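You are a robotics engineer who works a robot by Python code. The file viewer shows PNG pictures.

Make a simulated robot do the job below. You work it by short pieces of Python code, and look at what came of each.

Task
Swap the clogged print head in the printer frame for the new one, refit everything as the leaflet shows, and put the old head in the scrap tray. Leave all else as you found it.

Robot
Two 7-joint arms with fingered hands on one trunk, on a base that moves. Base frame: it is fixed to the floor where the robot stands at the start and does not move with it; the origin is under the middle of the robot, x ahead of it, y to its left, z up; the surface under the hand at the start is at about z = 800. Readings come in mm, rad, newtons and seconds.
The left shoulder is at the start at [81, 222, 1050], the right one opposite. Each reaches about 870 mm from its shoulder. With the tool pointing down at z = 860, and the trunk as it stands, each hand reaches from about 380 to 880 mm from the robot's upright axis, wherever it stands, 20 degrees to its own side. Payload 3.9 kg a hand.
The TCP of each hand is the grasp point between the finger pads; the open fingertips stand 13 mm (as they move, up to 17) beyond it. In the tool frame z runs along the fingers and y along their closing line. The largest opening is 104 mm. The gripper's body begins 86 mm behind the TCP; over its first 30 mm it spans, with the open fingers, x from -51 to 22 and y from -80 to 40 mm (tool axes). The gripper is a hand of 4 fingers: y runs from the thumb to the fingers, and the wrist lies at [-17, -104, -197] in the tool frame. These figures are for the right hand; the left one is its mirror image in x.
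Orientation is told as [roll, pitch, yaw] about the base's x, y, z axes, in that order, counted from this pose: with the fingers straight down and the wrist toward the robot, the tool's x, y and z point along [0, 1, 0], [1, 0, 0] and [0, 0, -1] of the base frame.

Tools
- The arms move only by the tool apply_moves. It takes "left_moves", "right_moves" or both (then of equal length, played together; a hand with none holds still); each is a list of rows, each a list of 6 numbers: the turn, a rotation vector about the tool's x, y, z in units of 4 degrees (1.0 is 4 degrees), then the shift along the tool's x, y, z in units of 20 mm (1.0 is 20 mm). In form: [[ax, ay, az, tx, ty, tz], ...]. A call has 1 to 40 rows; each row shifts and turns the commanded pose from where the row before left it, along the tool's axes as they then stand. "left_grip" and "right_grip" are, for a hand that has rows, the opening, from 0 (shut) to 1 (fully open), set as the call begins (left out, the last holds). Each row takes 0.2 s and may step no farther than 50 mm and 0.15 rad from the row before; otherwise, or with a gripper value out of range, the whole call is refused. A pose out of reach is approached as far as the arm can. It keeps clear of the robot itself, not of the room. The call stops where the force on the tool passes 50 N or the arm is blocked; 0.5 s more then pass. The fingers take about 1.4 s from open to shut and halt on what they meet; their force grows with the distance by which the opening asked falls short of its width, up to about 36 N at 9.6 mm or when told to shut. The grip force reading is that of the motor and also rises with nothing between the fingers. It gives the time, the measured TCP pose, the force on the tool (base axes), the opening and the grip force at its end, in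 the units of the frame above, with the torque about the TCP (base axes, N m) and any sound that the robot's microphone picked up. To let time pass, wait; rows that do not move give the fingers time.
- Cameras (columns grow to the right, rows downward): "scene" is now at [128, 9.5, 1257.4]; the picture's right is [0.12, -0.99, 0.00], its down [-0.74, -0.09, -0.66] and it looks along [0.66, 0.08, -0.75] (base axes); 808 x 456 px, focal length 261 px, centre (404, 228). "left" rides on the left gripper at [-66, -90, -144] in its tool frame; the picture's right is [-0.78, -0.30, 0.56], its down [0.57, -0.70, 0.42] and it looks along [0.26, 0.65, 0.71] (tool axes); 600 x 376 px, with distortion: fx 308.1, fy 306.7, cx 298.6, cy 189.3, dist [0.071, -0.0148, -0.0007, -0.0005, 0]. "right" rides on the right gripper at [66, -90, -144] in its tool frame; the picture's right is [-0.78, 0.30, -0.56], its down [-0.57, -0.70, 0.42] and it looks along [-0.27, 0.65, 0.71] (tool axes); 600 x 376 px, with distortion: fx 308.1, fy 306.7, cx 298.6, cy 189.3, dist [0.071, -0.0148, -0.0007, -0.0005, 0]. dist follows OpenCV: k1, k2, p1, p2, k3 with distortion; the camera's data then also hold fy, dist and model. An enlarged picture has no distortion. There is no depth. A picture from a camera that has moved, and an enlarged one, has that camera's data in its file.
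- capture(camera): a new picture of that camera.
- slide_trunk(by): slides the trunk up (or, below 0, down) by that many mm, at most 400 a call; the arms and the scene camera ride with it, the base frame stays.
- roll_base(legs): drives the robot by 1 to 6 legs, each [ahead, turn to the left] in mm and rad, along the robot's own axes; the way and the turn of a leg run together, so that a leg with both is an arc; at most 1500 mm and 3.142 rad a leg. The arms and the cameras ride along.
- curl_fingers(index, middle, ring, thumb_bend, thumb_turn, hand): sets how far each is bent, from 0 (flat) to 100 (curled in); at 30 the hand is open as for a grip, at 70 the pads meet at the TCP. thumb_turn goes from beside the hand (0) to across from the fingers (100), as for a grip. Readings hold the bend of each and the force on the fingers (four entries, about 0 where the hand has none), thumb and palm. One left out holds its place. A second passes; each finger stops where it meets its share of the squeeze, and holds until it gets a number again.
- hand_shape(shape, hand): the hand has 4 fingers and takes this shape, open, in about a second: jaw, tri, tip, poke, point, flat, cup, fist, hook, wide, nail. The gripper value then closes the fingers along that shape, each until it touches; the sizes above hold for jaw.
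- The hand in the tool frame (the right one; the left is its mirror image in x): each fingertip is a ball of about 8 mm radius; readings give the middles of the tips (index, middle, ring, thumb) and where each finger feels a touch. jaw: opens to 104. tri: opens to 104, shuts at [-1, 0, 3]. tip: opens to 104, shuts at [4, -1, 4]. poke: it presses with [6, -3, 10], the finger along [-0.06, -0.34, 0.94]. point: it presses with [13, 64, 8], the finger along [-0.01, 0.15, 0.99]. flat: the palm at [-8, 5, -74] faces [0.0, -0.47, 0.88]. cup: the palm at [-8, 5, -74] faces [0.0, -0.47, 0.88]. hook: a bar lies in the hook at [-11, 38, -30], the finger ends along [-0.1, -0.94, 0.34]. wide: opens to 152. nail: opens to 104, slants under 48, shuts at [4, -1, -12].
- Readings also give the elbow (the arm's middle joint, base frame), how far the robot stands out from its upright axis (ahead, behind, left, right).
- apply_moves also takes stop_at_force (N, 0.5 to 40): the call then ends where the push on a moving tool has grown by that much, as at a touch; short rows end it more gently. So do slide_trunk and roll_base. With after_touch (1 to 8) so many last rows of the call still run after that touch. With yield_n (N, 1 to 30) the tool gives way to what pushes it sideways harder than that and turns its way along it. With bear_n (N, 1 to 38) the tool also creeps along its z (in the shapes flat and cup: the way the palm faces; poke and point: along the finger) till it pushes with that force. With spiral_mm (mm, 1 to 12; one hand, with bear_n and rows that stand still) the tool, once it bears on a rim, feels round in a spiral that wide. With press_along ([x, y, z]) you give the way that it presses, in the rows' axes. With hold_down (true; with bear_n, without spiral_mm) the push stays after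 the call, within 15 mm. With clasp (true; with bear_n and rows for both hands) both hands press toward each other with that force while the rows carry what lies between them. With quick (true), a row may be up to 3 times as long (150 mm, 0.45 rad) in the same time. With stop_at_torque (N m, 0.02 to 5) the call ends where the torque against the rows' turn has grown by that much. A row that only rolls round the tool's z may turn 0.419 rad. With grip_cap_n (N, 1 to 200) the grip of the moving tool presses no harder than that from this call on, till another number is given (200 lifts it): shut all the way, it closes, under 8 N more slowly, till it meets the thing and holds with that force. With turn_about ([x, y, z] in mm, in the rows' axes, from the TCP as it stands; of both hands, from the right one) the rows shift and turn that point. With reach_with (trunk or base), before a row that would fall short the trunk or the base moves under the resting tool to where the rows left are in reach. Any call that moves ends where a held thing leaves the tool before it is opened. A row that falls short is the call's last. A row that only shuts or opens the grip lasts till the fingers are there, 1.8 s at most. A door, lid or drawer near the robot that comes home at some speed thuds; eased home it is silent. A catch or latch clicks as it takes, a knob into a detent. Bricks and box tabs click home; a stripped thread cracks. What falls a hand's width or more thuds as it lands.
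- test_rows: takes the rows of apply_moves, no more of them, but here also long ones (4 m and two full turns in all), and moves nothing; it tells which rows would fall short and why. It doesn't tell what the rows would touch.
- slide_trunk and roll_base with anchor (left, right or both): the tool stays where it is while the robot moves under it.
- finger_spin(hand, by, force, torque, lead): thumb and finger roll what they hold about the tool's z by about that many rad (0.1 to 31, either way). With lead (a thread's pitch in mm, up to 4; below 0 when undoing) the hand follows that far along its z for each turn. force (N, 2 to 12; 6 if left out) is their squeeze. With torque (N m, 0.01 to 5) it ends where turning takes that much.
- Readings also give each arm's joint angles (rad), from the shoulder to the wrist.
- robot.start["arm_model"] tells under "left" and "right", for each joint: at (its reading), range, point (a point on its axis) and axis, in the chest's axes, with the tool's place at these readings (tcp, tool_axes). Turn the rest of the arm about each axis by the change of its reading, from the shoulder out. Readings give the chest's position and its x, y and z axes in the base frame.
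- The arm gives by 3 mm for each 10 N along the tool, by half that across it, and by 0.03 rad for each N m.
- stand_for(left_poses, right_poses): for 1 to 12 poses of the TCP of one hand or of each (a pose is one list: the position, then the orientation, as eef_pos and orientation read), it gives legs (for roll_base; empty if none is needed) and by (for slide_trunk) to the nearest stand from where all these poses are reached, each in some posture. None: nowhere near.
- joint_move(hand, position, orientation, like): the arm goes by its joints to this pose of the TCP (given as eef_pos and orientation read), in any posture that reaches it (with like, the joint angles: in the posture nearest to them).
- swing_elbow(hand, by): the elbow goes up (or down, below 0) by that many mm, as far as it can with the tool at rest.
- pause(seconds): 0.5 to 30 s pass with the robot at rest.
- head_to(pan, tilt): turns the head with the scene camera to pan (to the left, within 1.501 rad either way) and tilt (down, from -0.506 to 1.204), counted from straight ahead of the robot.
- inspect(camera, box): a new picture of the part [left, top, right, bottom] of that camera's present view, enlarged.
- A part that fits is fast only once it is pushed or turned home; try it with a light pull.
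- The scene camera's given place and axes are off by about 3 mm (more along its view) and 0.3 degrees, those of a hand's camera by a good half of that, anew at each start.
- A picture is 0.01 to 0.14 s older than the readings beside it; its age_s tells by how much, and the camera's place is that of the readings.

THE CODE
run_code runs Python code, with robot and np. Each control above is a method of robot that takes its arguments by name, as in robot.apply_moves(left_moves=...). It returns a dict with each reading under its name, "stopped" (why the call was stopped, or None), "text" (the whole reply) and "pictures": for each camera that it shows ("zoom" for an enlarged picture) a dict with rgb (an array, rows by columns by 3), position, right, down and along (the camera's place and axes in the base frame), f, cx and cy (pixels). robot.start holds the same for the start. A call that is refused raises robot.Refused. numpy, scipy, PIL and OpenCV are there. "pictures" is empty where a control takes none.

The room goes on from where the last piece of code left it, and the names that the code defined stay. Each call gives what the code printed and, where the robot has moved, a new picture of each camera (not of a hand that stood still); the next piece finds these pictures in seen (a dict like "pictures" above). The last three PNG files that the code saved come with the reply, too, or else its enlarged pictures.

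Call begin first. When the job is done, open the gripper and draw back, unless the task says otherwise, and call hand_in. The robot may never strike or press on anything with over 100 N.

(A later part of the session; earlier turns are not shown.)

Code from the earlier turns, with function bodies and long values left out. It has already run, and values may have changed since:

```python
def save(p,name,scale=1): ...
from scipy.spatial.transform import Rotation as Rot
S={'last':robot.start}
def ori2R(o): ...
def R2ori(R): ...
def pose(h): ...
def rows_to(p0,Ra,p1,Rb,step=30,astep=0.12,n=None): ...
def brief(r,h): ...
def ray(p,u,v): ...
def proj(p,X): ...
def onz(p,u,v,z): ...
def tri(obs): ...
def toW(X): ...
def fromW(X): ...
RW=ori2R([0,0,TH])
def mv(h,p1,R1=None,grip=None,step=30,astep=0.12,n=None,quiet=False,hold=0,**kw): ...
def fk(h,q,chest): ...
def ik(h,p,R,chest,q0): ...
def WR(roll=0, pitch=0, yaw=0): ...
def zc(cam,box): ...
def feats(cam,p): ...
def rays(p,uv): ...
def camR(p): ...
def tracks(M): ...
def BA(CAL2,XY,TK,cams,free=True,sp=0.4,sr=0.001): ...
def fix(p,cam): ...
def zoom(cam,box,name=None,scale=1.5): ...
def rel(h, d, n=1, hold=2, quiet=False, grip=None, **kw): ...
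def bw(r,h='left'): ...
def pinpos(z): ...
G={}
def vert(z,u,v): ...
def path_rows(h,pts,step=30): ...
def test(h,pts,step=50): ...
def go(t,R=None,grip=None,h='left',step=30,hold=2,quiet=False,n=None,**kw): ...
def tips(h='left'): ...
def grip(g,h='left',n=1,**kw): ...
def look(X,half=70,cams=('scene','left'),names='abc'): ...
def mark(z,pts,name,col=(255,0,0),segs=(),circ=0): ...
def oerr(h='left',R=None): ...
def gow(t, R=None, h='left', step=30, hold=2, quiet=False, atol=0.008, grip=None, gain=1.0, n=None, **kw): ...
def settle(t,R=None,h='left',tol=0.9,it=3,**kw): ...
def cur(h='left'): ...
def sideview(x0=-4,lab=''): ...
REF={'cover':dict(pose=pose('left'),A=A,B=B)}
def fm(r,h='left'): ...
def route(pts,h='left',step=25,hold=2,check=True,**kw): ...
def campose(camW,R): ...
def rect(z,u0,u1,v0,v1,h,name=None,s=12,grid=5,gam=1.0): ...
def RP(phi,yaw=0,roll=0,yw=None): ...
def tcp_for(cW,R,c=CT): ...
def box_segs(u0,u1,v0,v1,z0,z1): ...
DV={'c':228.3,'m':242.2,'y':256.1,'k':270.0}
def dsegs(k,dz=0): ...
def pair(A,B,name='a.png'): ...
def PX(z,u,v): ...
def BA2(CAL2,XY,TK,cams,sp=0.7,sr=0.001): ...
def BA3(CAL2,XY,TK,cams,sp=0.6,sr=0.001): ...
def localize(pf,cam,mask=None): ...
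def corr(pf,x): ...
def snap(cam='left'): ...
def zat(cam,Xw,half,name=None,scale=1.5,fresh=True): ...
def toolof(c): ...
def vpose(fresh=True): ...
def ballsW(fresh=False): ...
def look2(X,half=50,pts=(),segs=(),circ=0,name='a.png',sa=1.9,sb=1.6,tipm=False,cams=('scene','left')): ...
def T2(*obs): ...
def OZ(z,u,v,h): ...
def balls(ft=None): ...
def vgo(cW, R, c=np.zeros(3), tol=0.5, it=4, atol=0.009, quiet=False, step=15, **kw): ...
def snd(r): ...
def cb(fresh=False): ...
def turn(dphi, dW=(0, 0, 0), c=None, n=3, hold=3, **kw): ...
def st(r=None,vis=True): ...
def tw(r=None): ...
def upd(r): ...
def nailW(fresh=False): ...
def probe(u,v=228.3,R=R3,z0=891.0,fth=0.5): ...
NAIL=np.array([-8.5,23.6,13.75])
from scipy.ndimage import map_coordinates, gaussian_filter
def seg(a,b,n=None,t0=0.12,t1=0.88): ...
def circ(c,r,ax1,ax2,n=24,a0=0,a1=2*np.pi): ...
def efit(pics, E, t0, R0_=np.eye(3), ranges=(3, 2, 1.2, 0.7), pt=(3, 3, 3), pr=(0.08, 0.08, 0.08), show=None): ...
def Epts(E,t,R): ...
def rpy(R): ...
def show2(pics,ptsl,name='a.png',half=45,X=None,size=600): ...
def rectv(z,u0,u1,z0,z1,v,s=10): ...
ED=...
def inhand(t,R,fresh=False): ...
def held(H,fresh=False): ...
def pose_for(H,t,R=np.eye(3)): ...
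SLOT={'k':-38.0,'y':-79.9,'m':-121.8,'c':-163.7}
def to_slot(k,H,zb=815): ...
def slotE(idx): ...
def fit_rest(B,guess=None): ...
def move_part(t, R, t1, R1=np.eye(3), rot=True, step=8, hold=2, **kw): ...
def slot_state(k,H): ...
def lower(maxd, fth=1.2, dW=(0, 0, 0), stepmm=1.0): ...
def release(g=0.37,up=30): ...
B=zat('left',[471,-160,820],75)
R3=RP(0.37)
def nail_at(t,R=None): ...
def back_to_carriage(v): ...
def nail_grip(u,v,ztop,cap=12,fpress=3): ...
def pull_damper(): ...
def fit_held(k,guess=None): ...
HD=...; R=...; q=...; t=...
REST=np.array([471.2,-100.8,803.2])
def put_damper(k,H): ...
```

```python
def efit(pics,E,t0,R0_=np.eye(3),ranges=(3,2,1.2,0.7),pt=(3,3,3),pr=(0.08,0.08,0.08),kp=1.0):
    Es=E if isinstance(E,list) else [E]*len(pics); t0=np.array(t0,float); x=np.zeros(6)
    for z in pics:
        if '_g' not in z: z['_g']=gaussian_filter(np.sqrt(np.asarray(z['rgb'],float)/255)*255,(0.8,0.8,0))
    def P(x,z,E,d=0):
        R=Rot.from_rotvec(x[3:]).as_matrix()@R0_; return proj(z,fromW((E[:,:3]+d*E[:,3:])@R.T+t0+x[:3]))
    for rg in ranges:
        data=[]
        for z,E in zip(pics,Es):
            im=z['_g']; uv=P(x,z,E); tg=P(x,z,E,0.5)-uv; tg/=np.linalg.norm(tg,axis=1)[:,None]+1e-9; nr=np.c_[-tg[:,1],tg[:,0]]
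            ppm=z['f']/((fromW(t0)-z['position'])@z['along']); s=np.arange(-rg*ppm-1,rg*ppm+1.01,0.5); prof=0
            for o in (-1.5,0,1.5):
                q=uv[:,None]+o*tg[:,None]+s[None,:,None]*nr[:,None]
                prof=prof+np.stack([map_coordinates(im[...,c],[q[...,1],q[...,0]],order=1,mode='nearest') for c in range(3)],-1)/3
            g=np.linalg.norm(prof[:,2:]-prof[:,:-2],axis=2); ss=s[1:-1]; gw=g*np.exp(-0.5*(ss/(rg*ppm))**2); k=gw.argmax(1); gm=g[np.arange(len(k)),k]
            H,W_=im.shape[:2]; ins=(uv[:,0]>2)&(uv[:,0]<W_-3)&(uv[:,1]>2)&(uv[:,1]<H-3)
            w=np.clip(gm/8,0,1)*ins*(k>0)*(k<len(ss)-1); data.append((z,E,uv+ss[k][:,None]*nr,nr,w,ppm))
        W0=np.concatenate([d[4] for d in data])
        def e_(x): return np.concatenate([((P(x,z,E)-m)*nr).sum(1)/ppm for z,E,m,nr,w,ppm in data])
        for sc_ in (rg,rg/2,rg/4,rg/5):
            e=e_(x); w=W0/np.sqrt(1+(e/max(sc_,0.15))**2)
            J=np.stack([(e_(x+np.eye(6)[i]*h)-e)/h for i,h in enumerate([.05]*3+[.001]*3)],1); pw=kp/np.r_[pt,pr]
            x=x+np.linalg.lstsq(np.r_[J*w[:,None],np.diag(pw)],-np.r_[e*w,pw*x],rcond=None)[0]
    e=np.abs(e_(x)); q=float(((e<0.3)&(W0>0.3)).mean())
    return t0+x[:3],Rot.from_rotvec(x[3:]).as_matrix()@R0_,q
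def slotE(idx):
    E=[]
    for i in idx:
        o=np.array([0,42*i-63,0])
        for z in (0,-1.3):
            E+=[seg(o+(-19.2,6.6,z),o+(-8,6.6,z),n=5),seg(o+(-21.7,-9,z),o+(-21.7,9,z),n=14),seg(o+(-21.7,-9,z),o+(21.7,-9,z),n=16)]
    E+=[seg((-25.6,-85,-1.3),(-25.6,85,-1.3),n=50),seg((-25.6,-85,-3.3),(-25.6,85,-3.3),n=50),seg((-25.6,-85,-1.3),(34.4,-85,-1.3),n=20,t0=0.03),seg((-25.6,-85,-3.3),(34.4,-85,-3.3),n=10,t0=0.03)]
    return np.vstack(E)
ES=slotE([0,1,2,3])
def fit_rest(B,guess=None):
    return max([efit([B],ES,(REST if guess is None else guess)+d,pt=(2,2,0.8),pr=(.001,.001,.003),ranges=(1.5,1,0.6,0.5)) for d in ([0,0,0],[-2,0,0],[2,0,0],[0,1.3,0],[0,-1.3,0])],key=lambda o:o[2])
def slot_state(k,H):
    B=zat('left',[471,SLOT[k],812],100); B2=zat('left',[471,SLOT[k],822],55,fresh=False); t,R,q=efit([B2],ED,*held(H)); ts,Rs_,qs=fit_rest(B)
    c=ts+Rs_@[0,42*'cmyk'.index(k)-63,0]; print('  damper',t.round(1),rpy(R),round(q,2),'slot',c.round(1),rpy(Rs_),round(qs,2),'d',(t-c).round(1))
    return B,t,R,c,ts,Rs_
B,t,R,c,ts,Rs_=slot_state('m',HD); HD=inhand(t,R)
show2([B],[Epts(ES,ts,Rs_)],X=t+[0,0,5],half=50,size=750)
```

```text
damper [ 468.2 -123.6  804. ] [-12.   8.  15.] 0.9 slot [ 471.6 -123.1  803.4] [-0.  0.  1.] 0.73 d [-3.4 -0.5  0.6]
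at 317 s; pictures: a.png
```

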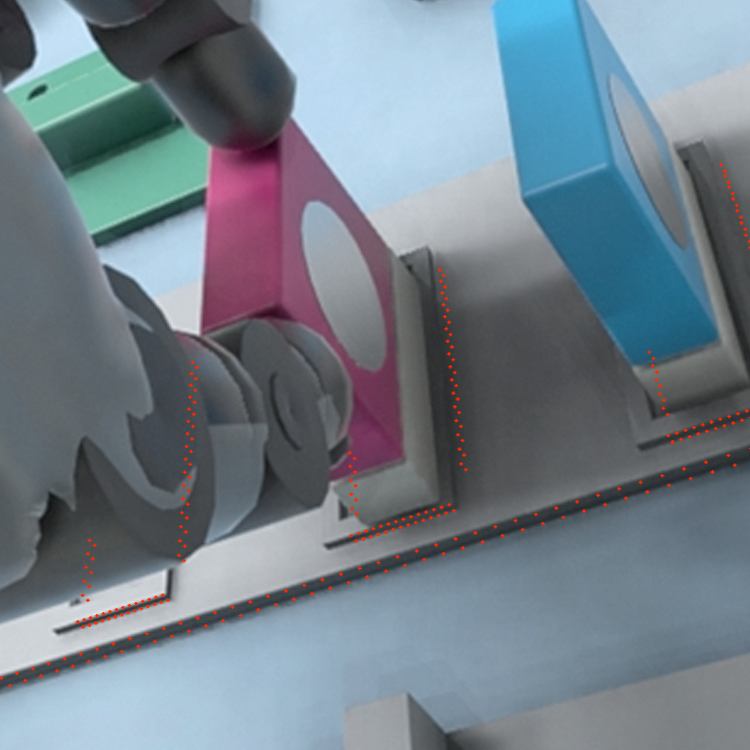

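```python
from scipy.ndimage import gaussian_filter1d
def ridgefit(z,E,t0,rg=3.5,zs=(0,)):
    # translation search: mean darkness of model lines against their surroundings
    g=np.log(np.asarray(z['rgb'],float).mean(2)+10); ppm=z['f']/((fromW(t0)-z['position'])@z['along'])
    D=np.clip(gaussian_filter(g,1.3*ppm)-gaussian_filter(g,0.25*ppm),-0.1,0.3); best=(-9,None)
    def sc(d):
        uv=proj(z,fromW(E[:,:3]+t0+d)); return map_coordinates(D,[uv[:,1],uv[:,0]],order=1,mode='constant').mean()
    for dz in zs:
        for du in np.arange(-rg,rg+.01,0.5):
            for dv in np.arange(-rg,rg+.01,0.5):
                s=sc([du,dv,dz])
                if s>best[0]: best=(s,np.array([du,dv,dz]))
    from scipy.optimize import minimize
    o=minimize(lambda d:-sc(d)+0.002*d[2]**2,best[1],method='Nelder-Mead',options=dict(initial_simplex=best[1]+np.r_[np.zeros((1,3)),0.4*np.eye(3)],xatol=0.03))
    return t0+o.x,-o.fun
E_=[]
for i in range(4):
    o=np.array([0,42*i-63,-0.65])
    E_+=[seg(o+(-19.2,6.6,0),o+(-8,6.6,0),n=6),seg(o+(-21.7,-9,0),o+(-21.7,9,0),n=14,t0=.05,t1=.95),seg(o+(-21.7,-9,0),o+(21.7,-9,0),n=24,t0=.02,t1=.98)]
E_+=[seg((-25.6,-85,-2.3),(-25.6,85,-2.3),n=40),seg((-25.6,-85,-2.3),(34.4,-85,-2.3),n=15,t0=0.03)]
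ES=np.vstack(E_)
def fit_rest(B,guess=None):
    t,q=ridgefit(B,ES,REST if guess is None else guess,zs=(-1,0,1)); return t,np.eye(3),q
B,t,R,c,ts,Rs_=slot_state('m',HD); HD=inhand(t,R)
show2([B],[Epts(ES,ts,Rs_)],X=t+[0,0,5],half=50,size=650)
```

```text
damper [ 468.1 -123.7  804. ] [-11.   8.  16.] 0.92 slot [ 471. -122.  804.] [0. 0. 0.] 0.17 d [-2.9 -1.7  0. ]
at 317 s; pictures: a.png
```

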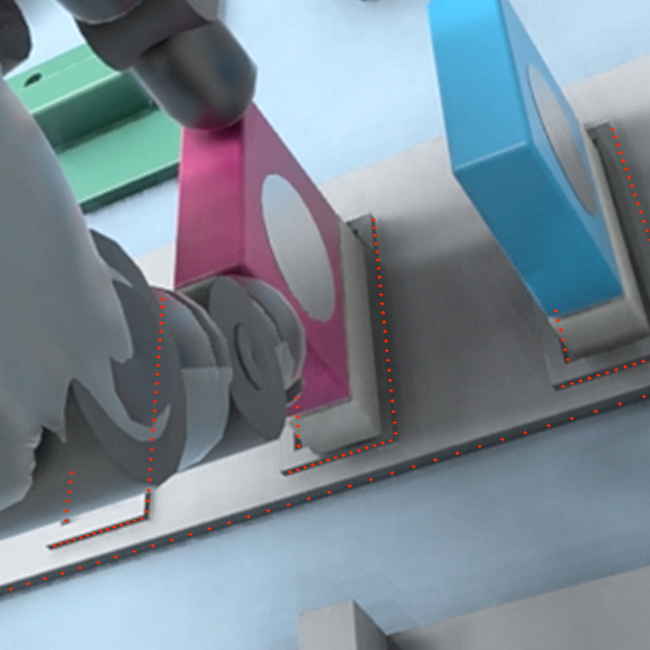

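```python
REST=np.array([471.0,-100.9,803.7])
def seat_in_slot(k,H):
    B,t,R,c,ts,Rs_=slot_state(k,H); H=inhand(t,R)
    for i in range(4):
        if np.abs((t-c)[:2]).max()<0.7 and (t-c)[2]<4: break
        r=move_part(t,R,c+[0,0,2.5],rot=np.abs(rpy(R)).max()>25)
        B,t,R,c,ts,Rs_=slot_state(k,H)
    d=t-c
    if np.abs(d[:2]).max()>1.2: print('off'); return
    r=lower(9,dW=[-0.6*d[0],-0.6*d[1],0])
    B,t,R,c,ts,Rs_=slot_state(k,H); B0=B; ok=False
    if (t-c)[2]<-0.8 and np.abs((t-c)[:2]).max()<1.5:
        release(); B=zat('left',t+[0,0,18],75); t,R,q=efit([B],ED,t,np.eye(3)); print('  standing',t,rpy(R),q); ok=True
    show2([B0,B],[[],[]],X=t+[0,0,15],half=38,size=400); return ok
rel('left',[0,0,4],n=2,quiet=True)
seat_in_slot('m',HD)
```

```text
damper [ 467.3 -124.   806.7] [ 0.  3. 16.] 0.9 slot [ 469.2 -122.8  804. ] [0. 0. 0.] 0.19 d [-1.9 -1.2  2.6]
  damper [ 470.4 -122.1  805.6] [ 2.  2. 17.] 0.92 slot [ 470.  -122.2  803.5] [0. 0. 0.] 0.19 d [0.4 0.  2.1]
  lowered 5.0 F [0.1 0.8 2.1] []
  damper [ 470.3 -121.8  802.4] [11.  9. 33.] 0.92 slot [ 470.3 -122.   804. ] [0. 0. 0.] 0.18 d [ 0.   0.2 -1.7]
   Fm [0.1 0.5 1.1] fing [4.9, 4.0] bend [60.0, 59.0]  
   Fm [0.  0.2 0.5] fing [0.0, 0.0] bend [56.0, 54.0]  
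   Fm [-0.3 -0.  -0.1] fing [0.1, 0.0] bend [56.0, 54.0]  
  standing [ 470.28 -121.73  802.56] [-5. 21. 37.] 0.8141025641025641
at 329 s; pictures: scene, left, a.png
```

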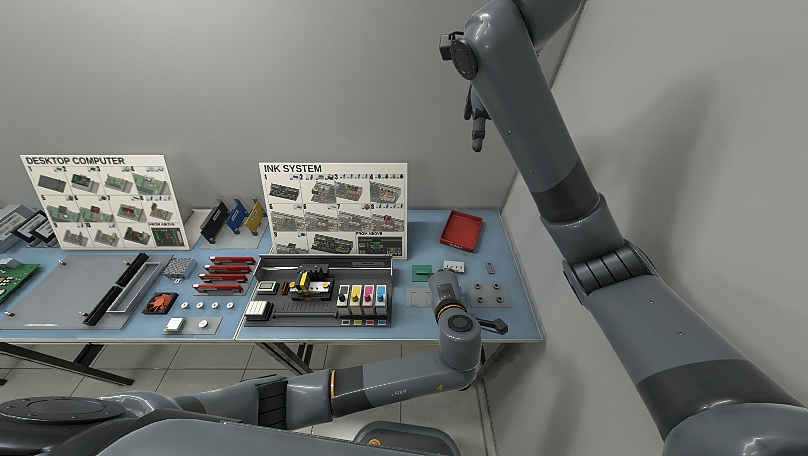

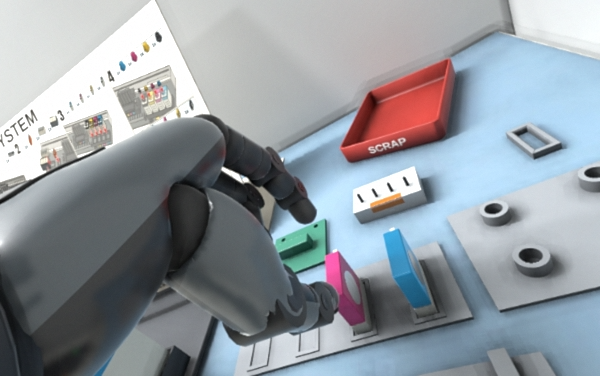

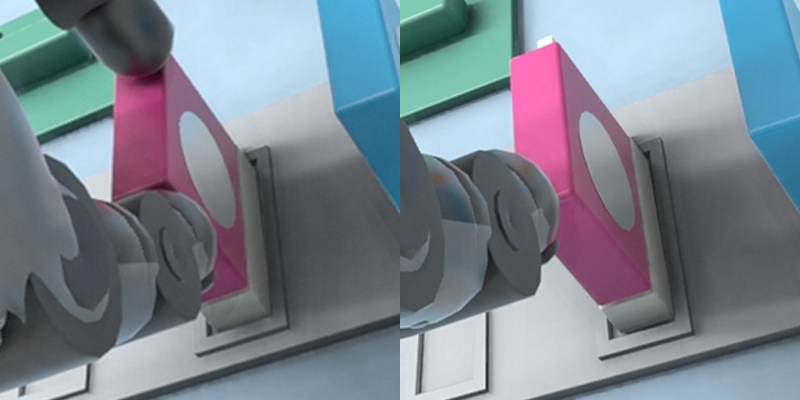

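```python
grip(0.31,n=2)
back_to_carriage(DV['y']-0.5)
r=nail_grip(502.2,DV['y']-0.4,888); HD=None
if 494<cb()[0][0]<499 and pull_damper(): t,R,q=fit_held('y'); HD=inhand(t,R)
```

```text
l t330.1 W [ 462.2 -118.6  874.8] o(mrad) [-133. -382.  191.] F [ 0.1 -0.4 -0.1] gap 33.3 gF 0.1   
l t335.0 W [473.8 259.2 909.8] o(mrad) [ -57. -370.  159.] F [ 0.8 -0.4  0.1] gap 34.8 gF 0.0   
  elbow [-6.1, 475.9, 1158.3] [-0.454, 1.124, -0.478, 2.201, -0.543, -0.829, 1.695]
vgo it 2 err [-0.09 -0.24 -0.06] ang [-1.  4.  2.] n 487 F [-0.2 -0.4 -0.7]
  nail [501.8 255.7 886.5]   Fm [0.1 0.7 3.7] fing [4.1, 0.0] bend [58.0, 57.0]  
     touch [(0, array([497.5, 253.9, 889. ]), 'ang 79', 'side -1.3')]
   Fm [2.4 1.  7.1] fing [20.0, 9.2] bend [60.0, 61.0] idx [495.6 255.4 894.9] th [458.8 257.6 882.8]  
     touch [(0, array([498.5, 256.1, 888. ]), 'ang 68', 'side 0.7'), (3, array([464.5, 257.7, 883.1]), 'ang -3', 'side 0.1')]
   Fm [2.7 0.9 6.4] fing [19.1, 10.4] bend [60.0, 61.0]  
   Fm [ 3.9 -0.4  4. ] fing [19.0, 10.1] bend [60.0, 61.0]  
   Fm [ 3.4 -0.   2.6] fing [18.3, 10.6] bend [60.0, 60.0]  
   Fm [ 3.2 -0.  -0.8] fing [17.6, 10.9] bend [61.0, 60.0]  
   Fm [ 2.8 -0.5 -2.5] fing [17.2, 10.8] bend [61.0, 60.0]  
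   Fm [ 2.9 -1.1 -3.8] fing [17.2, 11.0] bend [61.0, 60.0]  
   Fm [ 0.8 -0.3 -0.8] fing [15.0, 12.7] bend [62.0, 60.0]  ['heard: pop']
   Fm [-0.2 -0.2 -0.3] fing [15.0, 13.0] bend [62.0, 60.0] idx [495.4 255.  905.2] th [457.8 258.1 893.5]  
     touch [(0, array([498.2, 259.4, 898.5]), 'ang 68', 'side 4.3'), (3, array([463.3, 258.1, 893.8]), 'ang -4', 'side -0.0')]
   Fm [ 0.1  0.2 -0.4] fing [14.2, 13.1] bend [62.0, 60.0] idx [496.1 255.2 946.1] th [458.8 257.8 934.7]  
  held [481.1 258.  901.2] [46.  3. 26.] 0.9
at 354 s; pictures: scene, left, a.png
```

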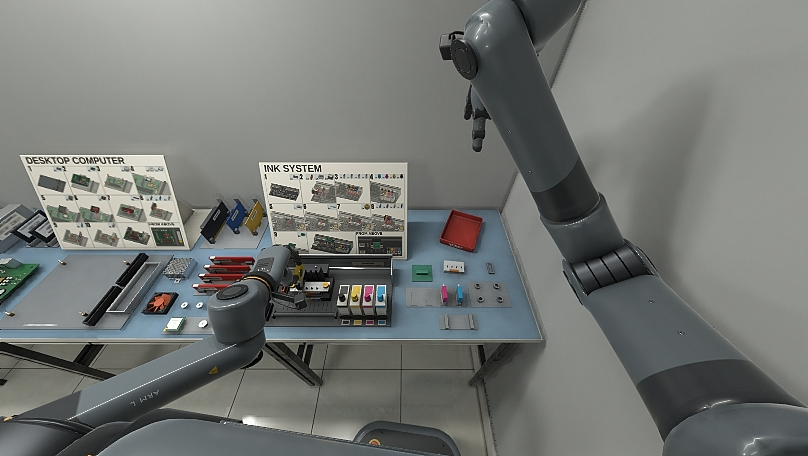

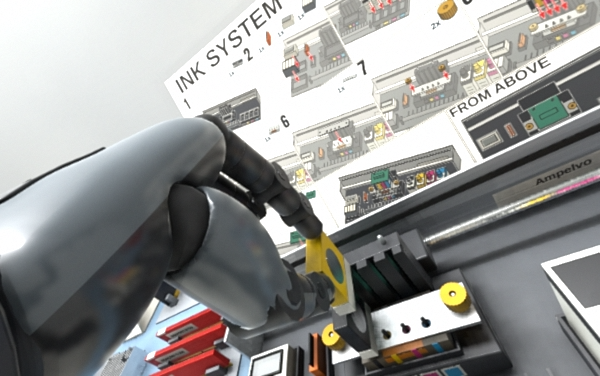

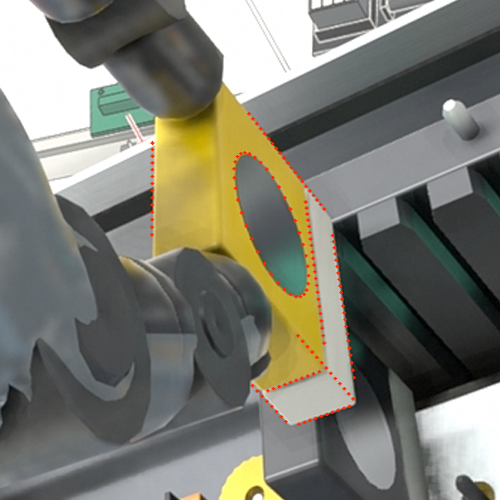

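```python
r=to_slot('y',HD)
ok=seat_in_slot('y',HD)
```

```text
l t359.8 W [465.4 -74.7 858.8] o(mrad) [-108. -366.  153.] F [ 0.6 -0.4 -0.2] gap 14.4 gF 11.8   
  elbow [147.6, 281.9, 1009.0] [0.223, 0.304, -1.197, 1.686, -0.712, -1.381, 1.681]
  damper [469.6 -78.9 813.4] [ 34.   8. -12.] 0.84 slot [470.2 -80.4 803.8] [0. 0. 0.] 0.17 d [-0.5  1.5  9.6]
  damper [471.1 -79.5 805.8] [ 1.  1. -7.] 0.92 slot [470.2 -80.2 804. ] [0. 0. 0.] 0.16 d [0.9 0.7 1.8]
  damper [469.9 -81.6 805.6] [-4. -1. 13.] 0.92 slot [469.8 -80.3 803.6] [0. 0. 0.] 0.15 d [ 0.  -1.2  2. ]
  damper [470.4 -80.5 806. ] [-6. -2. 15.] 0.9 slot [470.1 -80.5 803.5] [0. 0. 0.] 0.16 d [0.3 0.  2.5]
  lowered 6.0 F [ 0.6 -0.1  2.2] []
  damper [468.8 -80.  802.4] [-12.   6.  -9.] 0.91 slot [469.  -80.6 803.9] [0. 0. 0.] 0.15 d [-0.2  0.6 -1.6]
   Fm [0.4 0.1 1.5] fing [7.1, 5.9] bend [62.0, 60.0]  
   Fm [-0.1  0.1  0.8] fing [0.0, 0.0] bend [56.0, 55.0]  
   Fm [ 0.6 -0.1  0.2] fing [0.0, 0.0] bend [56.0, 55.0]  
  standing [469.69 -79.73 802.98] [-3. 20. 14.] 0.8589743589743589
at 374 s; pictures: scene, left, a.png
```

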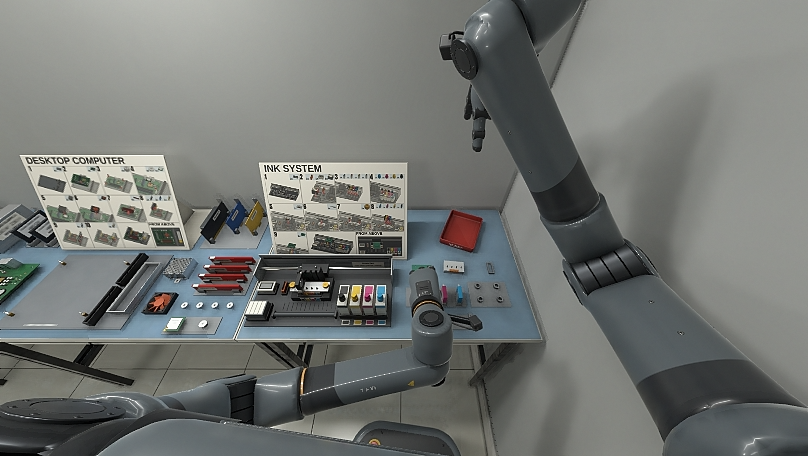

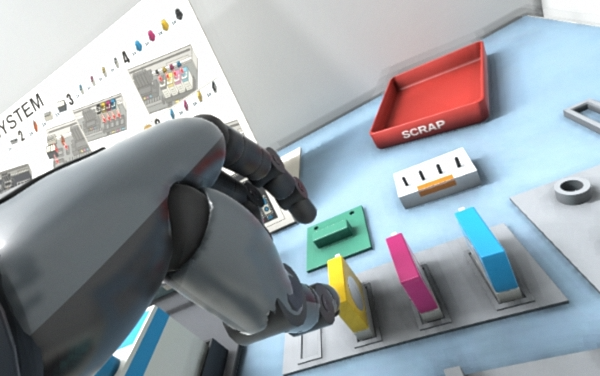

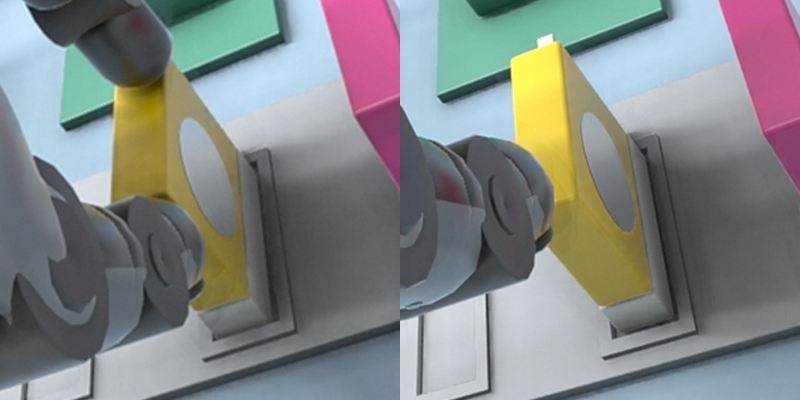

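```python
grip(0.31,n=2)
back_to_carriage(DV['k']-0.3)
r=nail_grip(502.2,DV['k']-0.2,888); HD=None
if 494<cb()[0][0]<499 and pull_damper(): t,R,q=fit_held('k'); HD=inhand(t,R)
```

```text
l t374.9 W [466.7 -75.3 877.5] o(mrad) [-145. -369.  177.] F [-0.6  0.2  0. ] gap 32.5 gF 0.1   
l t379.2 W [472.6 273.7 907.8] o(mrad) [ -61. -367.  162.] F [-0.2  0.1  0.4] gap 33.0 gF 0.1   
  elbow [1.5, 486.7, 1183.1] [-0.469, 1.222, -0.473, 2.19, -0.552, -0.801, 1.806]
vgo it 3 err [0.14 0.15 0.67] ang [3. 3. 1.] n 453 F [ 0.5  0.3 -0.3]
  nail [502.4 269.9 886.4]   Fm [-0.6 -0.   4.5] fing [4.4, 0.1] bend [58.0, 57.0]  
     touch [(0, array([500.2, 269. , 890.3]), 'ang 76', 'side -0.4')]
   Fm [2.  0.8 6.7] fing [10.9, 0.5] bend [59.0, 60.0] idx [496.6 269.5 893.1] th [456.9 270.3 881.4]  
     touch [(0, array([495.9, 269.3, 888.7]), 'ang 81', 'side -0.2'), (3, array([464.9, 271.3, 881.5]), 'ang -0', 'side 0.9')]
   Fm [4.4 0.8 7.9] fing [18.3, 10.9] bend [60.0, 61.0]  
   Fm [ 4.5 -0.4  6.2] fing [18.2, 10.9] bend [60.0, 61.0]  
   Fm [ 3.2 -0.3  4.3] fing [17.1, 11.1] bend [60.0, 60.0]  
   Fm [ 3.  -2.1  1. ] fing [16.7, 11.6] bend [61.0, 60.0]  
   Fm [ 2.9 -1.3 -0.8] fing [16.8, 12.2] bend [61.0, 60.0]  
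   Fm [ 2.7 -1.7 -2.4] fing [17.1, 12.5] bend [61.0, 60.0]  
   Fm [ 1.1  0.3 -3.6] fing [15.0, 13.6] bend [62.0, 60.0]  ['heard: pop']
   Fm [ 0.  -0.2 -0.1] fing [15.0, 13.7] bend [62.0, 60.0] idx [494.6 268.  905.7] th [457.4 270.8 894.3]  
     touch [(0, array([498.9, 272.3, 898.9]), 'ang 57', 'side 4.3'), (3, array([464. , 270.3, 894.2]), 'ang 1', 'side -0.5')]
   Fm [-0.   0.2 -0.4] fing [14.8, 13.9] bend [62.0, 60.0] idx [495.2 268.5 946.5] th [458.  271.3 935.1]  
  held [481.1 272.3 900. ] [49. 12. 18.] 0.88
at 400 s; pictures: scene, left, a.png
```

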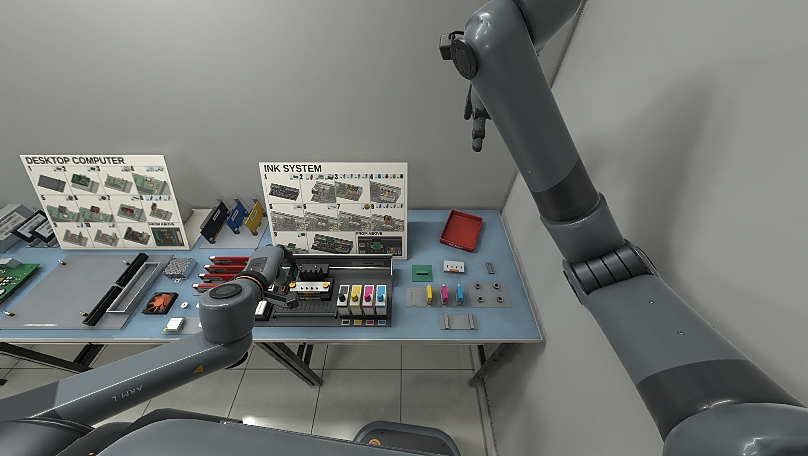

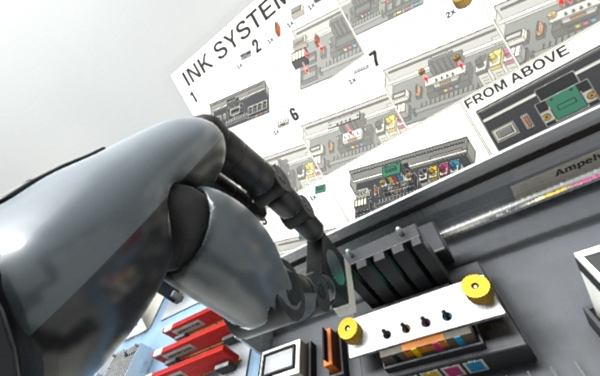

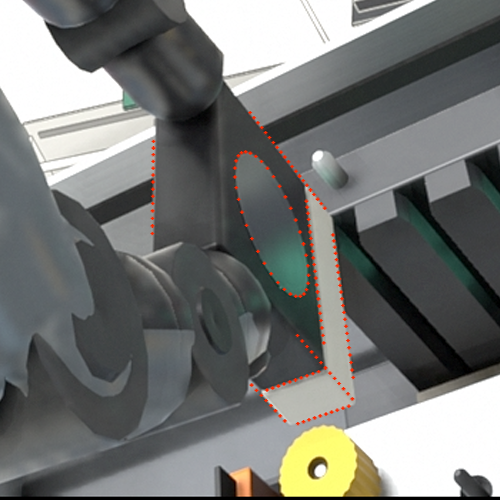

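```python
PL_B1=zat('left',[482,249,850],70); PL_B1['scale']=2
r=to_slot('k',HD)
ok=seat_in_slot('k',HD)
```

```text
l t405.5 W [468.  -34.5 857.8] o(mrad) [-108. -372.  161.] F [ 0.5  0.2 -0.3] gap 11.5 gF 12.5   
  elbow [142.6, 320.4, 1018.5] [0.195, 0.44, -1.189, 1.789, -0.695, -1.361, 1.707]
  damper [472.1 -37.3 811.4] [25. 19. 18.] 0.91 slot [470.3 -38.  803.7] [0. 0. 0.] 0.11 d [1.8 0.7 7.7]
  damper [471.1 -36.9 805.5] [25. 23. 16.] 0.94 slot [470.3 -34.7 804.2] [0. 0. 0.] 0.11 d [ 0.8 -2.2  1.3]
  damper [469.5 -35.8 807.6] [23. 23. 16.] 0.93 slot [470.1 -38.2 803.9] [0. 0. 0.] 0.11 d [-0.6  2.4  3.7]
  damper [469.7 -37.5 806. ] [25. 23. 17.] 0.9 slot [470.1 -37.9 803.8] [0. 0. 0.] 0.1 d [-0.4  0.4  2.2]
  lowered 5.0 F [-0.3  0.4  2.1] []
  damper [469.9 -38.4 802.2] [30. 24. 16.] 0.9 slot [470.8 -35.1 802.7] [0. 0. 0.] 0.11 d [-0.9 -3.4 -0.5]
at 413 s; pictures: scene, left, a.png
```

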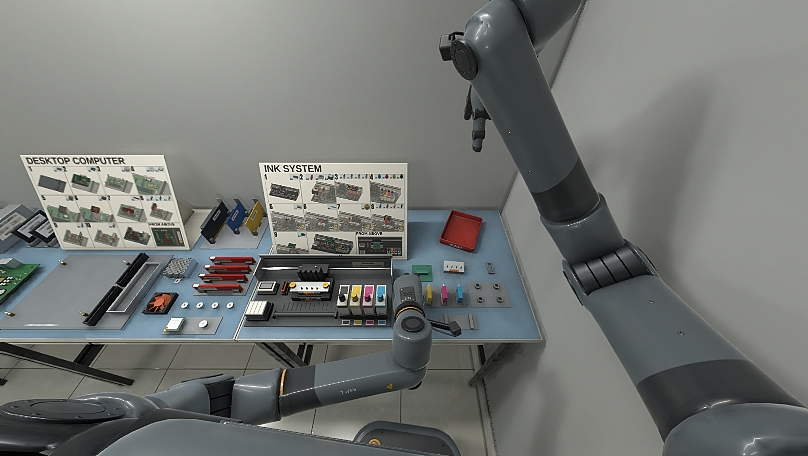

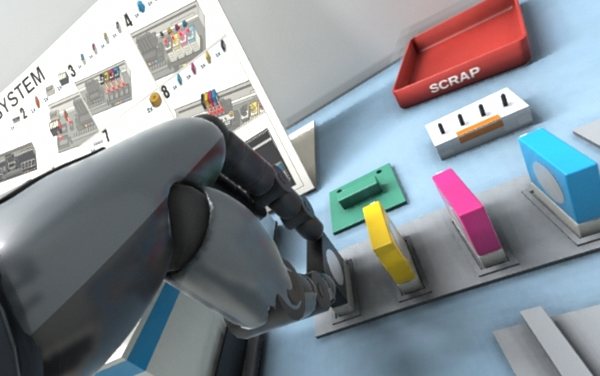

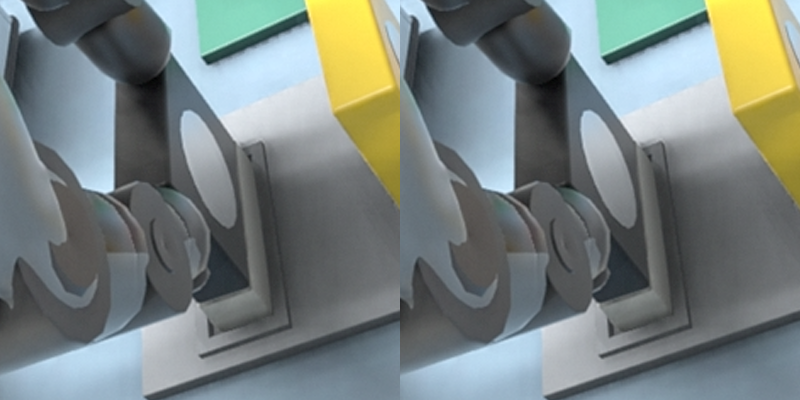

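```python
release(); B=zat('left',[470,-100,820],110); 
DR={}
for k in 'kymc':
    t,R,q=efit([B],ED,[470,SLOT[k],802.4],np.eye(3)); print(k,t,rpy(R),q); DR[k]=t
c=cur()
r=route([((c[0]+5,c[1],915),pose('left')[1]),((490,0,950),RW),((490,200,950),RW),((505,275,935),RW)])
A=zat('scene',[482,249,850],100,'a.png',1.6); B=zat('left',[482,249,850],70,'b.png',2)
```

```text
Fm [0.2 0.2 1.1] fing [7.8, 6.2] bend [61.0, 60.0]  
   Fm [0.1 0.2 0.4] fing [0.1, 0.0] bend [55.0, 54.0]  
   Fm [-0.   0.3 -0. ] fing [0.1, 0.1] bend [55.0, 54.0]  
k [470.38 -37.7  802.28] [-6. 42. 17.] 0.8141025641025641
y [469.97 -80.11 802.58] [-11.  21.  25.] 0.5576923076923077
m [ 469.65 -125.37  803.08] [-83.  25. -86.] 0.44871794871794873
c [ 470.33 -162.93  802.62] [29. -3. 22.] 0.23717948717948717
l t422.4 W [504.  275.2 936. ] o(mrad) [0. 0. 1.] F [-0.1  0.5 -0.4] gap 39.2 gF 0.1   
  elbow [35.5, 467.2, 1126.4] [-0.258, 1.014, -0.216, 2.251, 0.396, -1.094, 0.831]
at 422 s; pictures: scene, left, a.png, b.png
```

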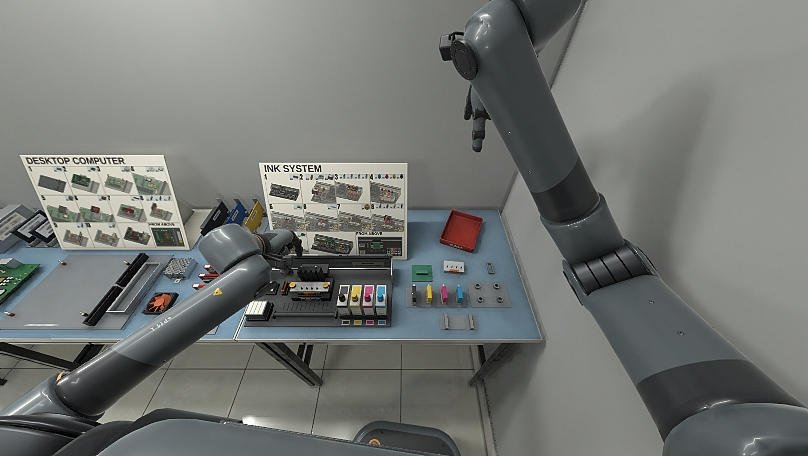

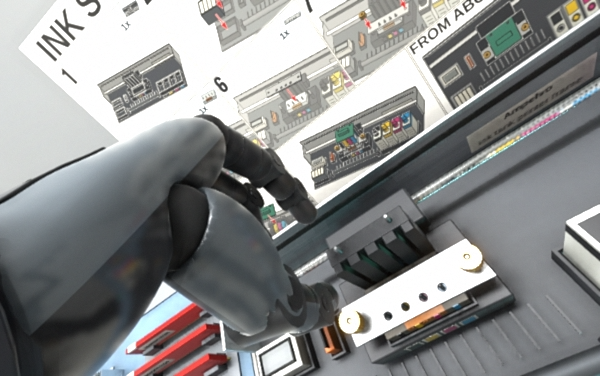

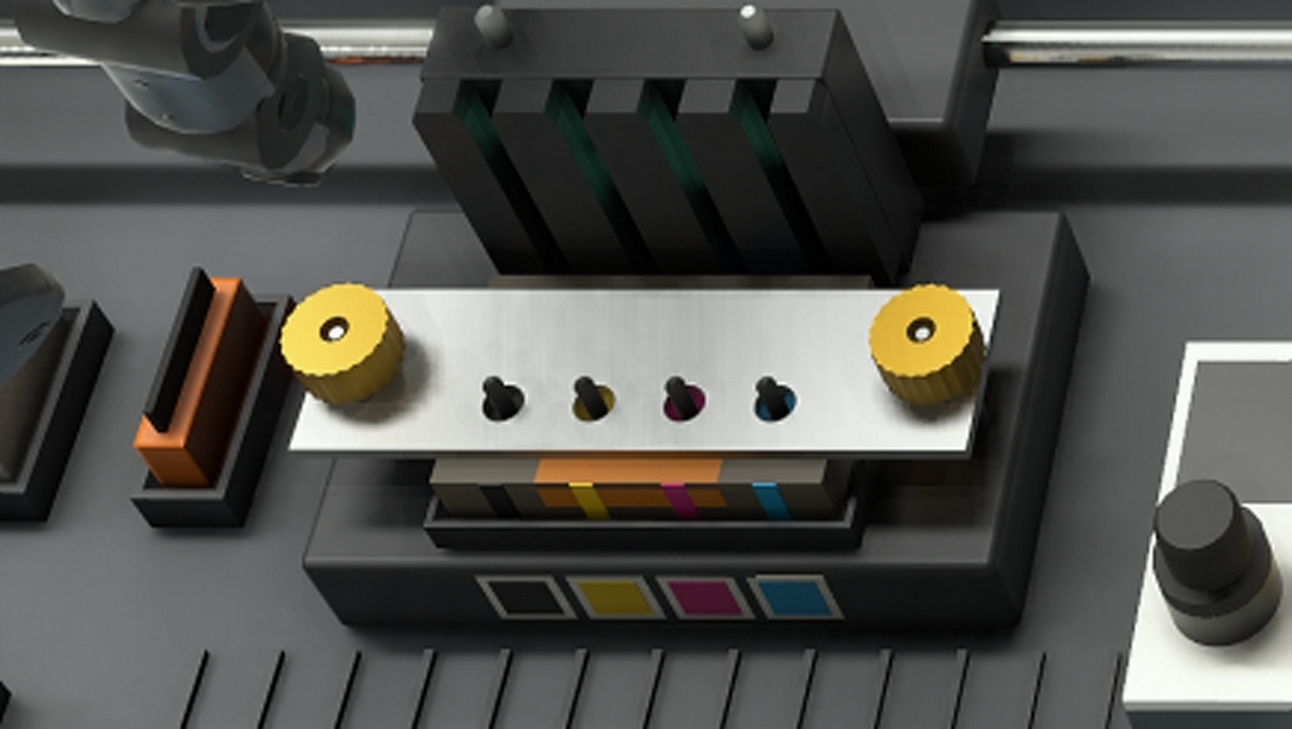

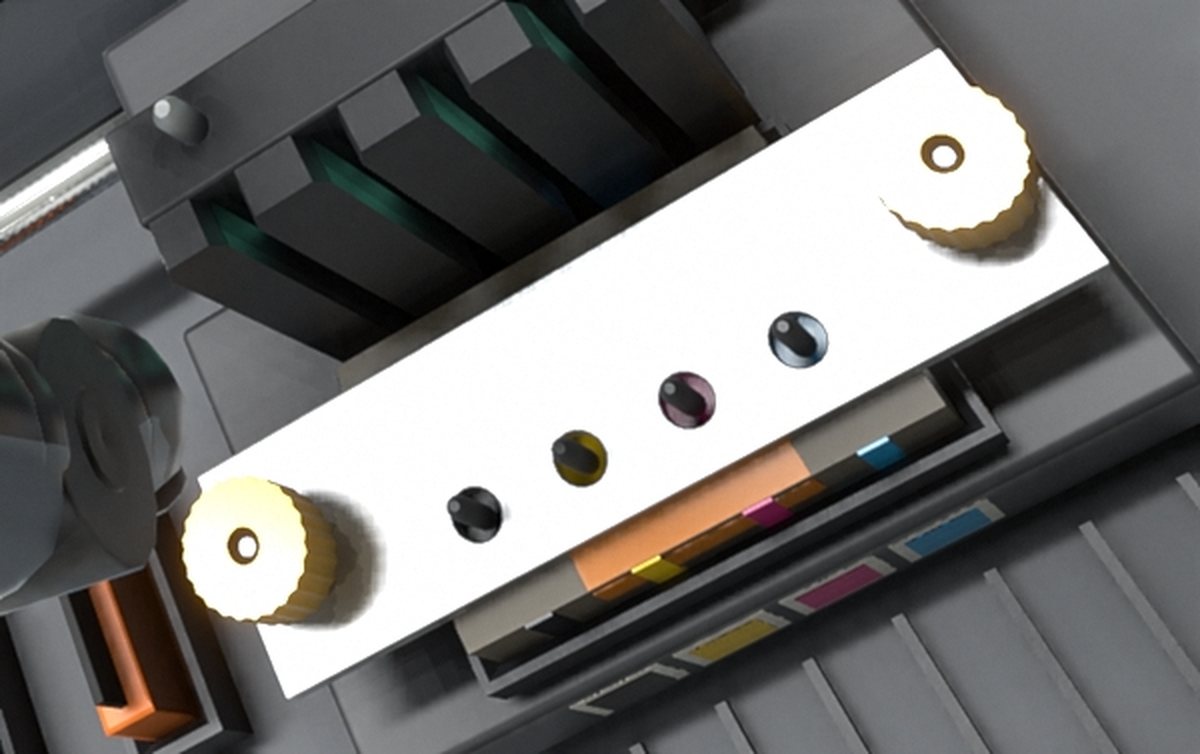

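```python
pp={'plFL':((289,450),(289,698)),'plFR':((966,451),(1108,262)),'plBR':((999,290),(939,48)),'studL':((336,331),(247,547)),'studR':((922,332),(944,156)),'nutLtop':((334,328),(243,546)),'nutRtop':((921,330),(942,153)),
'holeK':((503,402),(476,514)),'holeC':((775,402),(799,339)),'spikeK':((492,382),(455,506)),'spikeC':((765,382),(784,326)),'headFL':((430,483),(468,657)),'headFR':((822,484),(944,405)),'headBR':((869,276),(757,126)),
'pockFL':((423,527),(487,692)),'pockFR':((853,528),(1003,432)),'carrFR':((990,563),(1195,380)),'toothFL':((413,122),(168,272))}
for k,(a,b) in pp.items():
    G[k],e=T2((A,*a),(B,*b)); print(k,G[k],e)
print('nut edge',OZ(B,182,548,859.3),OZ(B,305,548,859.3),'hole',OZ(B,770,339,847.2),OZ(B,828,339,847.2))
REF['plate']=dict(A=A,B=B)
```

```text
plFL [468.78 301.4  848.03] [0.02, 0.02]
plFR [469.1  197.88 847.37] [0.0, 0.0]
plBR [496.55 197.83 848.13] [0.03, 0.03]
studL [482.29 294.2  860.34] [0.1, 0.1]
studR [482.75 204.74 859.31] [0.1, 0.1]
nutLtop [482.38 294.32 861.09] [0.12, 0.12]
nutRtop [482.9  204.78 859.77] [0.03, 0.03]
holeK [476.69 270.64 848.45] [0.11, 0.11]
holeC [476.58 228.57 848.7 ] [0.1, 0.1]
spikeK [477.11 270.95 853.87] [0.2, 0.2]
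spikeC [476.9  228.72 854.43] [0.06, 0.06]
headFL [464.49 279.67 845.54] [0.28, 0.28]
headFR [465.08 219.93 844.25] [0.11, 0.11]
headBR [499.86 219.34 846.57] [0.01, 0.01]
pockFL [462.13 282.6  836.04] [0.1, 0.1]
pockFR [461.99 216.67 835.71] [0.26, 0.26]
carrFR [459.79 197.01 827.96] [0.59, 0.59]
toothFL [507.25 282.84 880.18] [0.19, 0.19]
nut edge [486.14 302.54 859.3 ] [479.34 288.06 859.3 ] hole [478.35 231.45 847.2 ] [475.48 226.12 847.2 ]
at 422 s; pictures: none, as the robot has not moved
```

```python
NUTL=np.array([482.5,294.3]); NUTR=np.array([482.8,204.7])
PC=np.array([-4.0,-0.6,3.3]); RN=WR(0,0,0.42)
grip(0.26,n=3)
route([(tcp_for([*NUTL,900],RN,PC),RN)])
vgo([*NUTL,872],RN,PC,it=2,stop_at_force=4)
vgo([*NUTL,856],RN,PC,it=2,stop_at_force=3); st()
NUTS=lambda c,z=859.5:[(tuple(np.r_[c+8*np.array([np.cos(a),np.sin(a)]),z]),tuple(np.r_[c+8*np.array([np.cos(a+.4),np.sin(a+.4)]),z])) for a in np.arange(0,6.28,0.4)]
A,B=look2([*NUTL,860],55,segs=NUTS(NUTL))
```

```text
l t423.6 W [504.  275.1 936. ] o(mrad) [0. 0. 1.] F [-0.3  0.3 -0.4] gap 27.1 gF 0.1   
l t424.8 W [481.5 299.1 902.3] o(mrad) [ -8.   0. 420.] F [ 0.1 -0.7  0.3] gap 27.0 gF 0.0   
  elbow [14.6, 432.0, 1089.5] [-0.304, 0.846, -0.276, 2.213, 0.084, -1.278, 1.18]
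vgo it 1 err [ 0.01 -0.08  0.07] ang [-1.  4.  1.] n 100 F [-0.2 -0.5  0.3]
vgo it 2 err [-0.23 -0.33 -0.36] ang [0. 4. 1.] n 60 F [0.1 1.1 0.5]
   Fm [ 0.1  0.  -0.3] fing [0.0, 0.1] bend [60.0, 59.0] idx [505.2 299.1 855.1] th [460.6 289.5 856.8]  
  loc n 277 57 vTCP [481.6 298.5 859.7] balls [array([503.8, 300.1, 850.9]), array([461.8, 289.1, 852.6])]
at 429 s; pictures: scene, left, a.png
```

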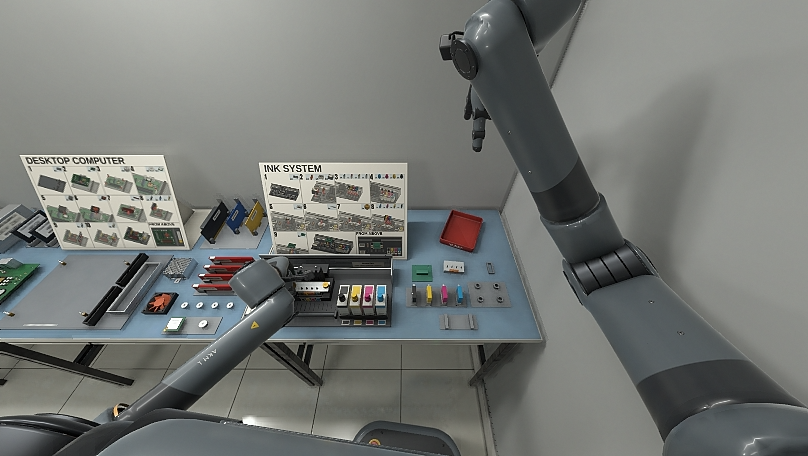

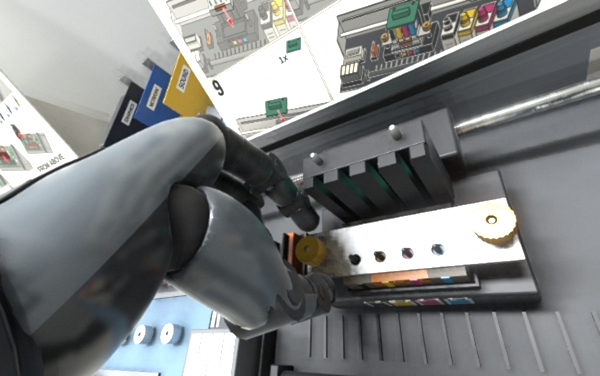

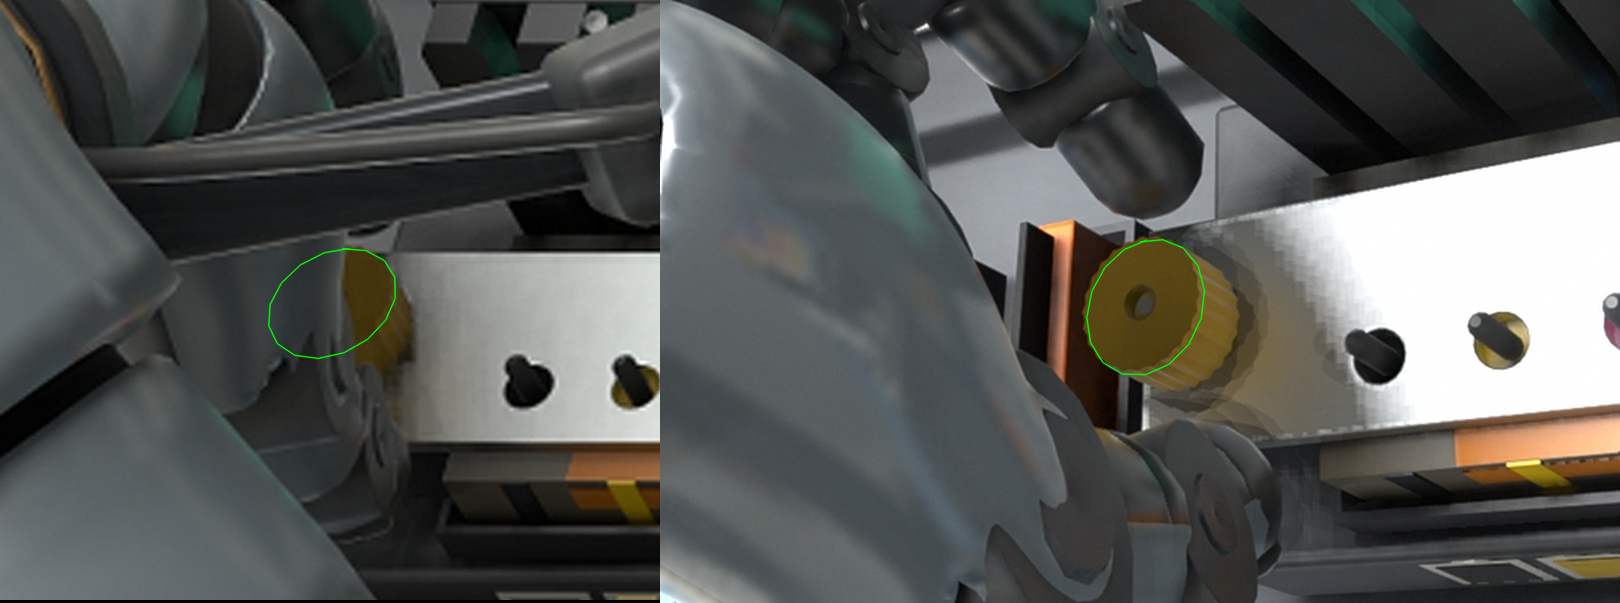

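```python
r=upd(robot.apply_moves(left_moves=[[0]*6],grip_cap_n=200))
r=upd(robot.finger_spin(hand='left',by=-6.28,lead=-0.7,force=6))
def short(r): print('\n'.join(l for l in r['text'].split('\n') if not l.startswith(('right','left_joint','left_elbow','left joints','trunk','robot x','stands','chest','head','left_shape','left_wrist','time_s','left_ori'))))
short(r); st()
EN=np.vstack([circ((0,0,12),7.9,(1,0,0),(0,1,0),n=40),circ((0,0,12),2.1,(1,0,0),(0,1,0),n=16)])
def nutfit(c,z=847.5,cams=('left',)):
    pics=[zat(k,[*c,z+8],45 if k=='left' else 100) for k in cams]
    t,R,q=max([efit(pics,EN,[*c,z+dz],pt=(0.3,0.3,4),pr=(.002,.002,.002),ranges=(1.5,1,0.6)) for dz in (0,1.5,3,4.5,6)],key=lambda o:o[2]); print('  nut',t.round(2),round(q,2)); return pics,t,R
pics,t,R=nutfit(NUTL); show2(pics,[Epts(EN,t,R)],X=t+[0,0,8],half=30,size=600)
```

```text
left_eef_pos: [428.5, 354.8, 859.9]
left_force: [-2.0, 3.1, -0.1]
left_mean force: [-2.49, 1.5, -0.3]
left_finger_gap: 0.1
left_gripper_force: 6.0
left_bend: [71.0, 100.0, 100.0, 71.0, 100.0]
left_finger forces: [0.0, 0.0, 0.0, 0.0, 0.1, 0.1]
left_fingertips: [[-6.3, 3.6, 3.8], [10.8, -2.9, -57.2], [29.5, -5.1, -64.1], [1.3, -6.2, 2.0]]
fingers rolled: -0.716
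strokes: 1
stopped: the grip shut on nothing
   Fm [-2.3  1.8 -0.3] fing [0.0, 0.1] bend [71.0, 71.0] idx [473.6 306.1 855.8] th [466.3 296.  857.7] the grip shut on nothing 
  nut [482.52 294.3  849.55] 0.41
at 442 s; pictures: scene, left, a.png
```

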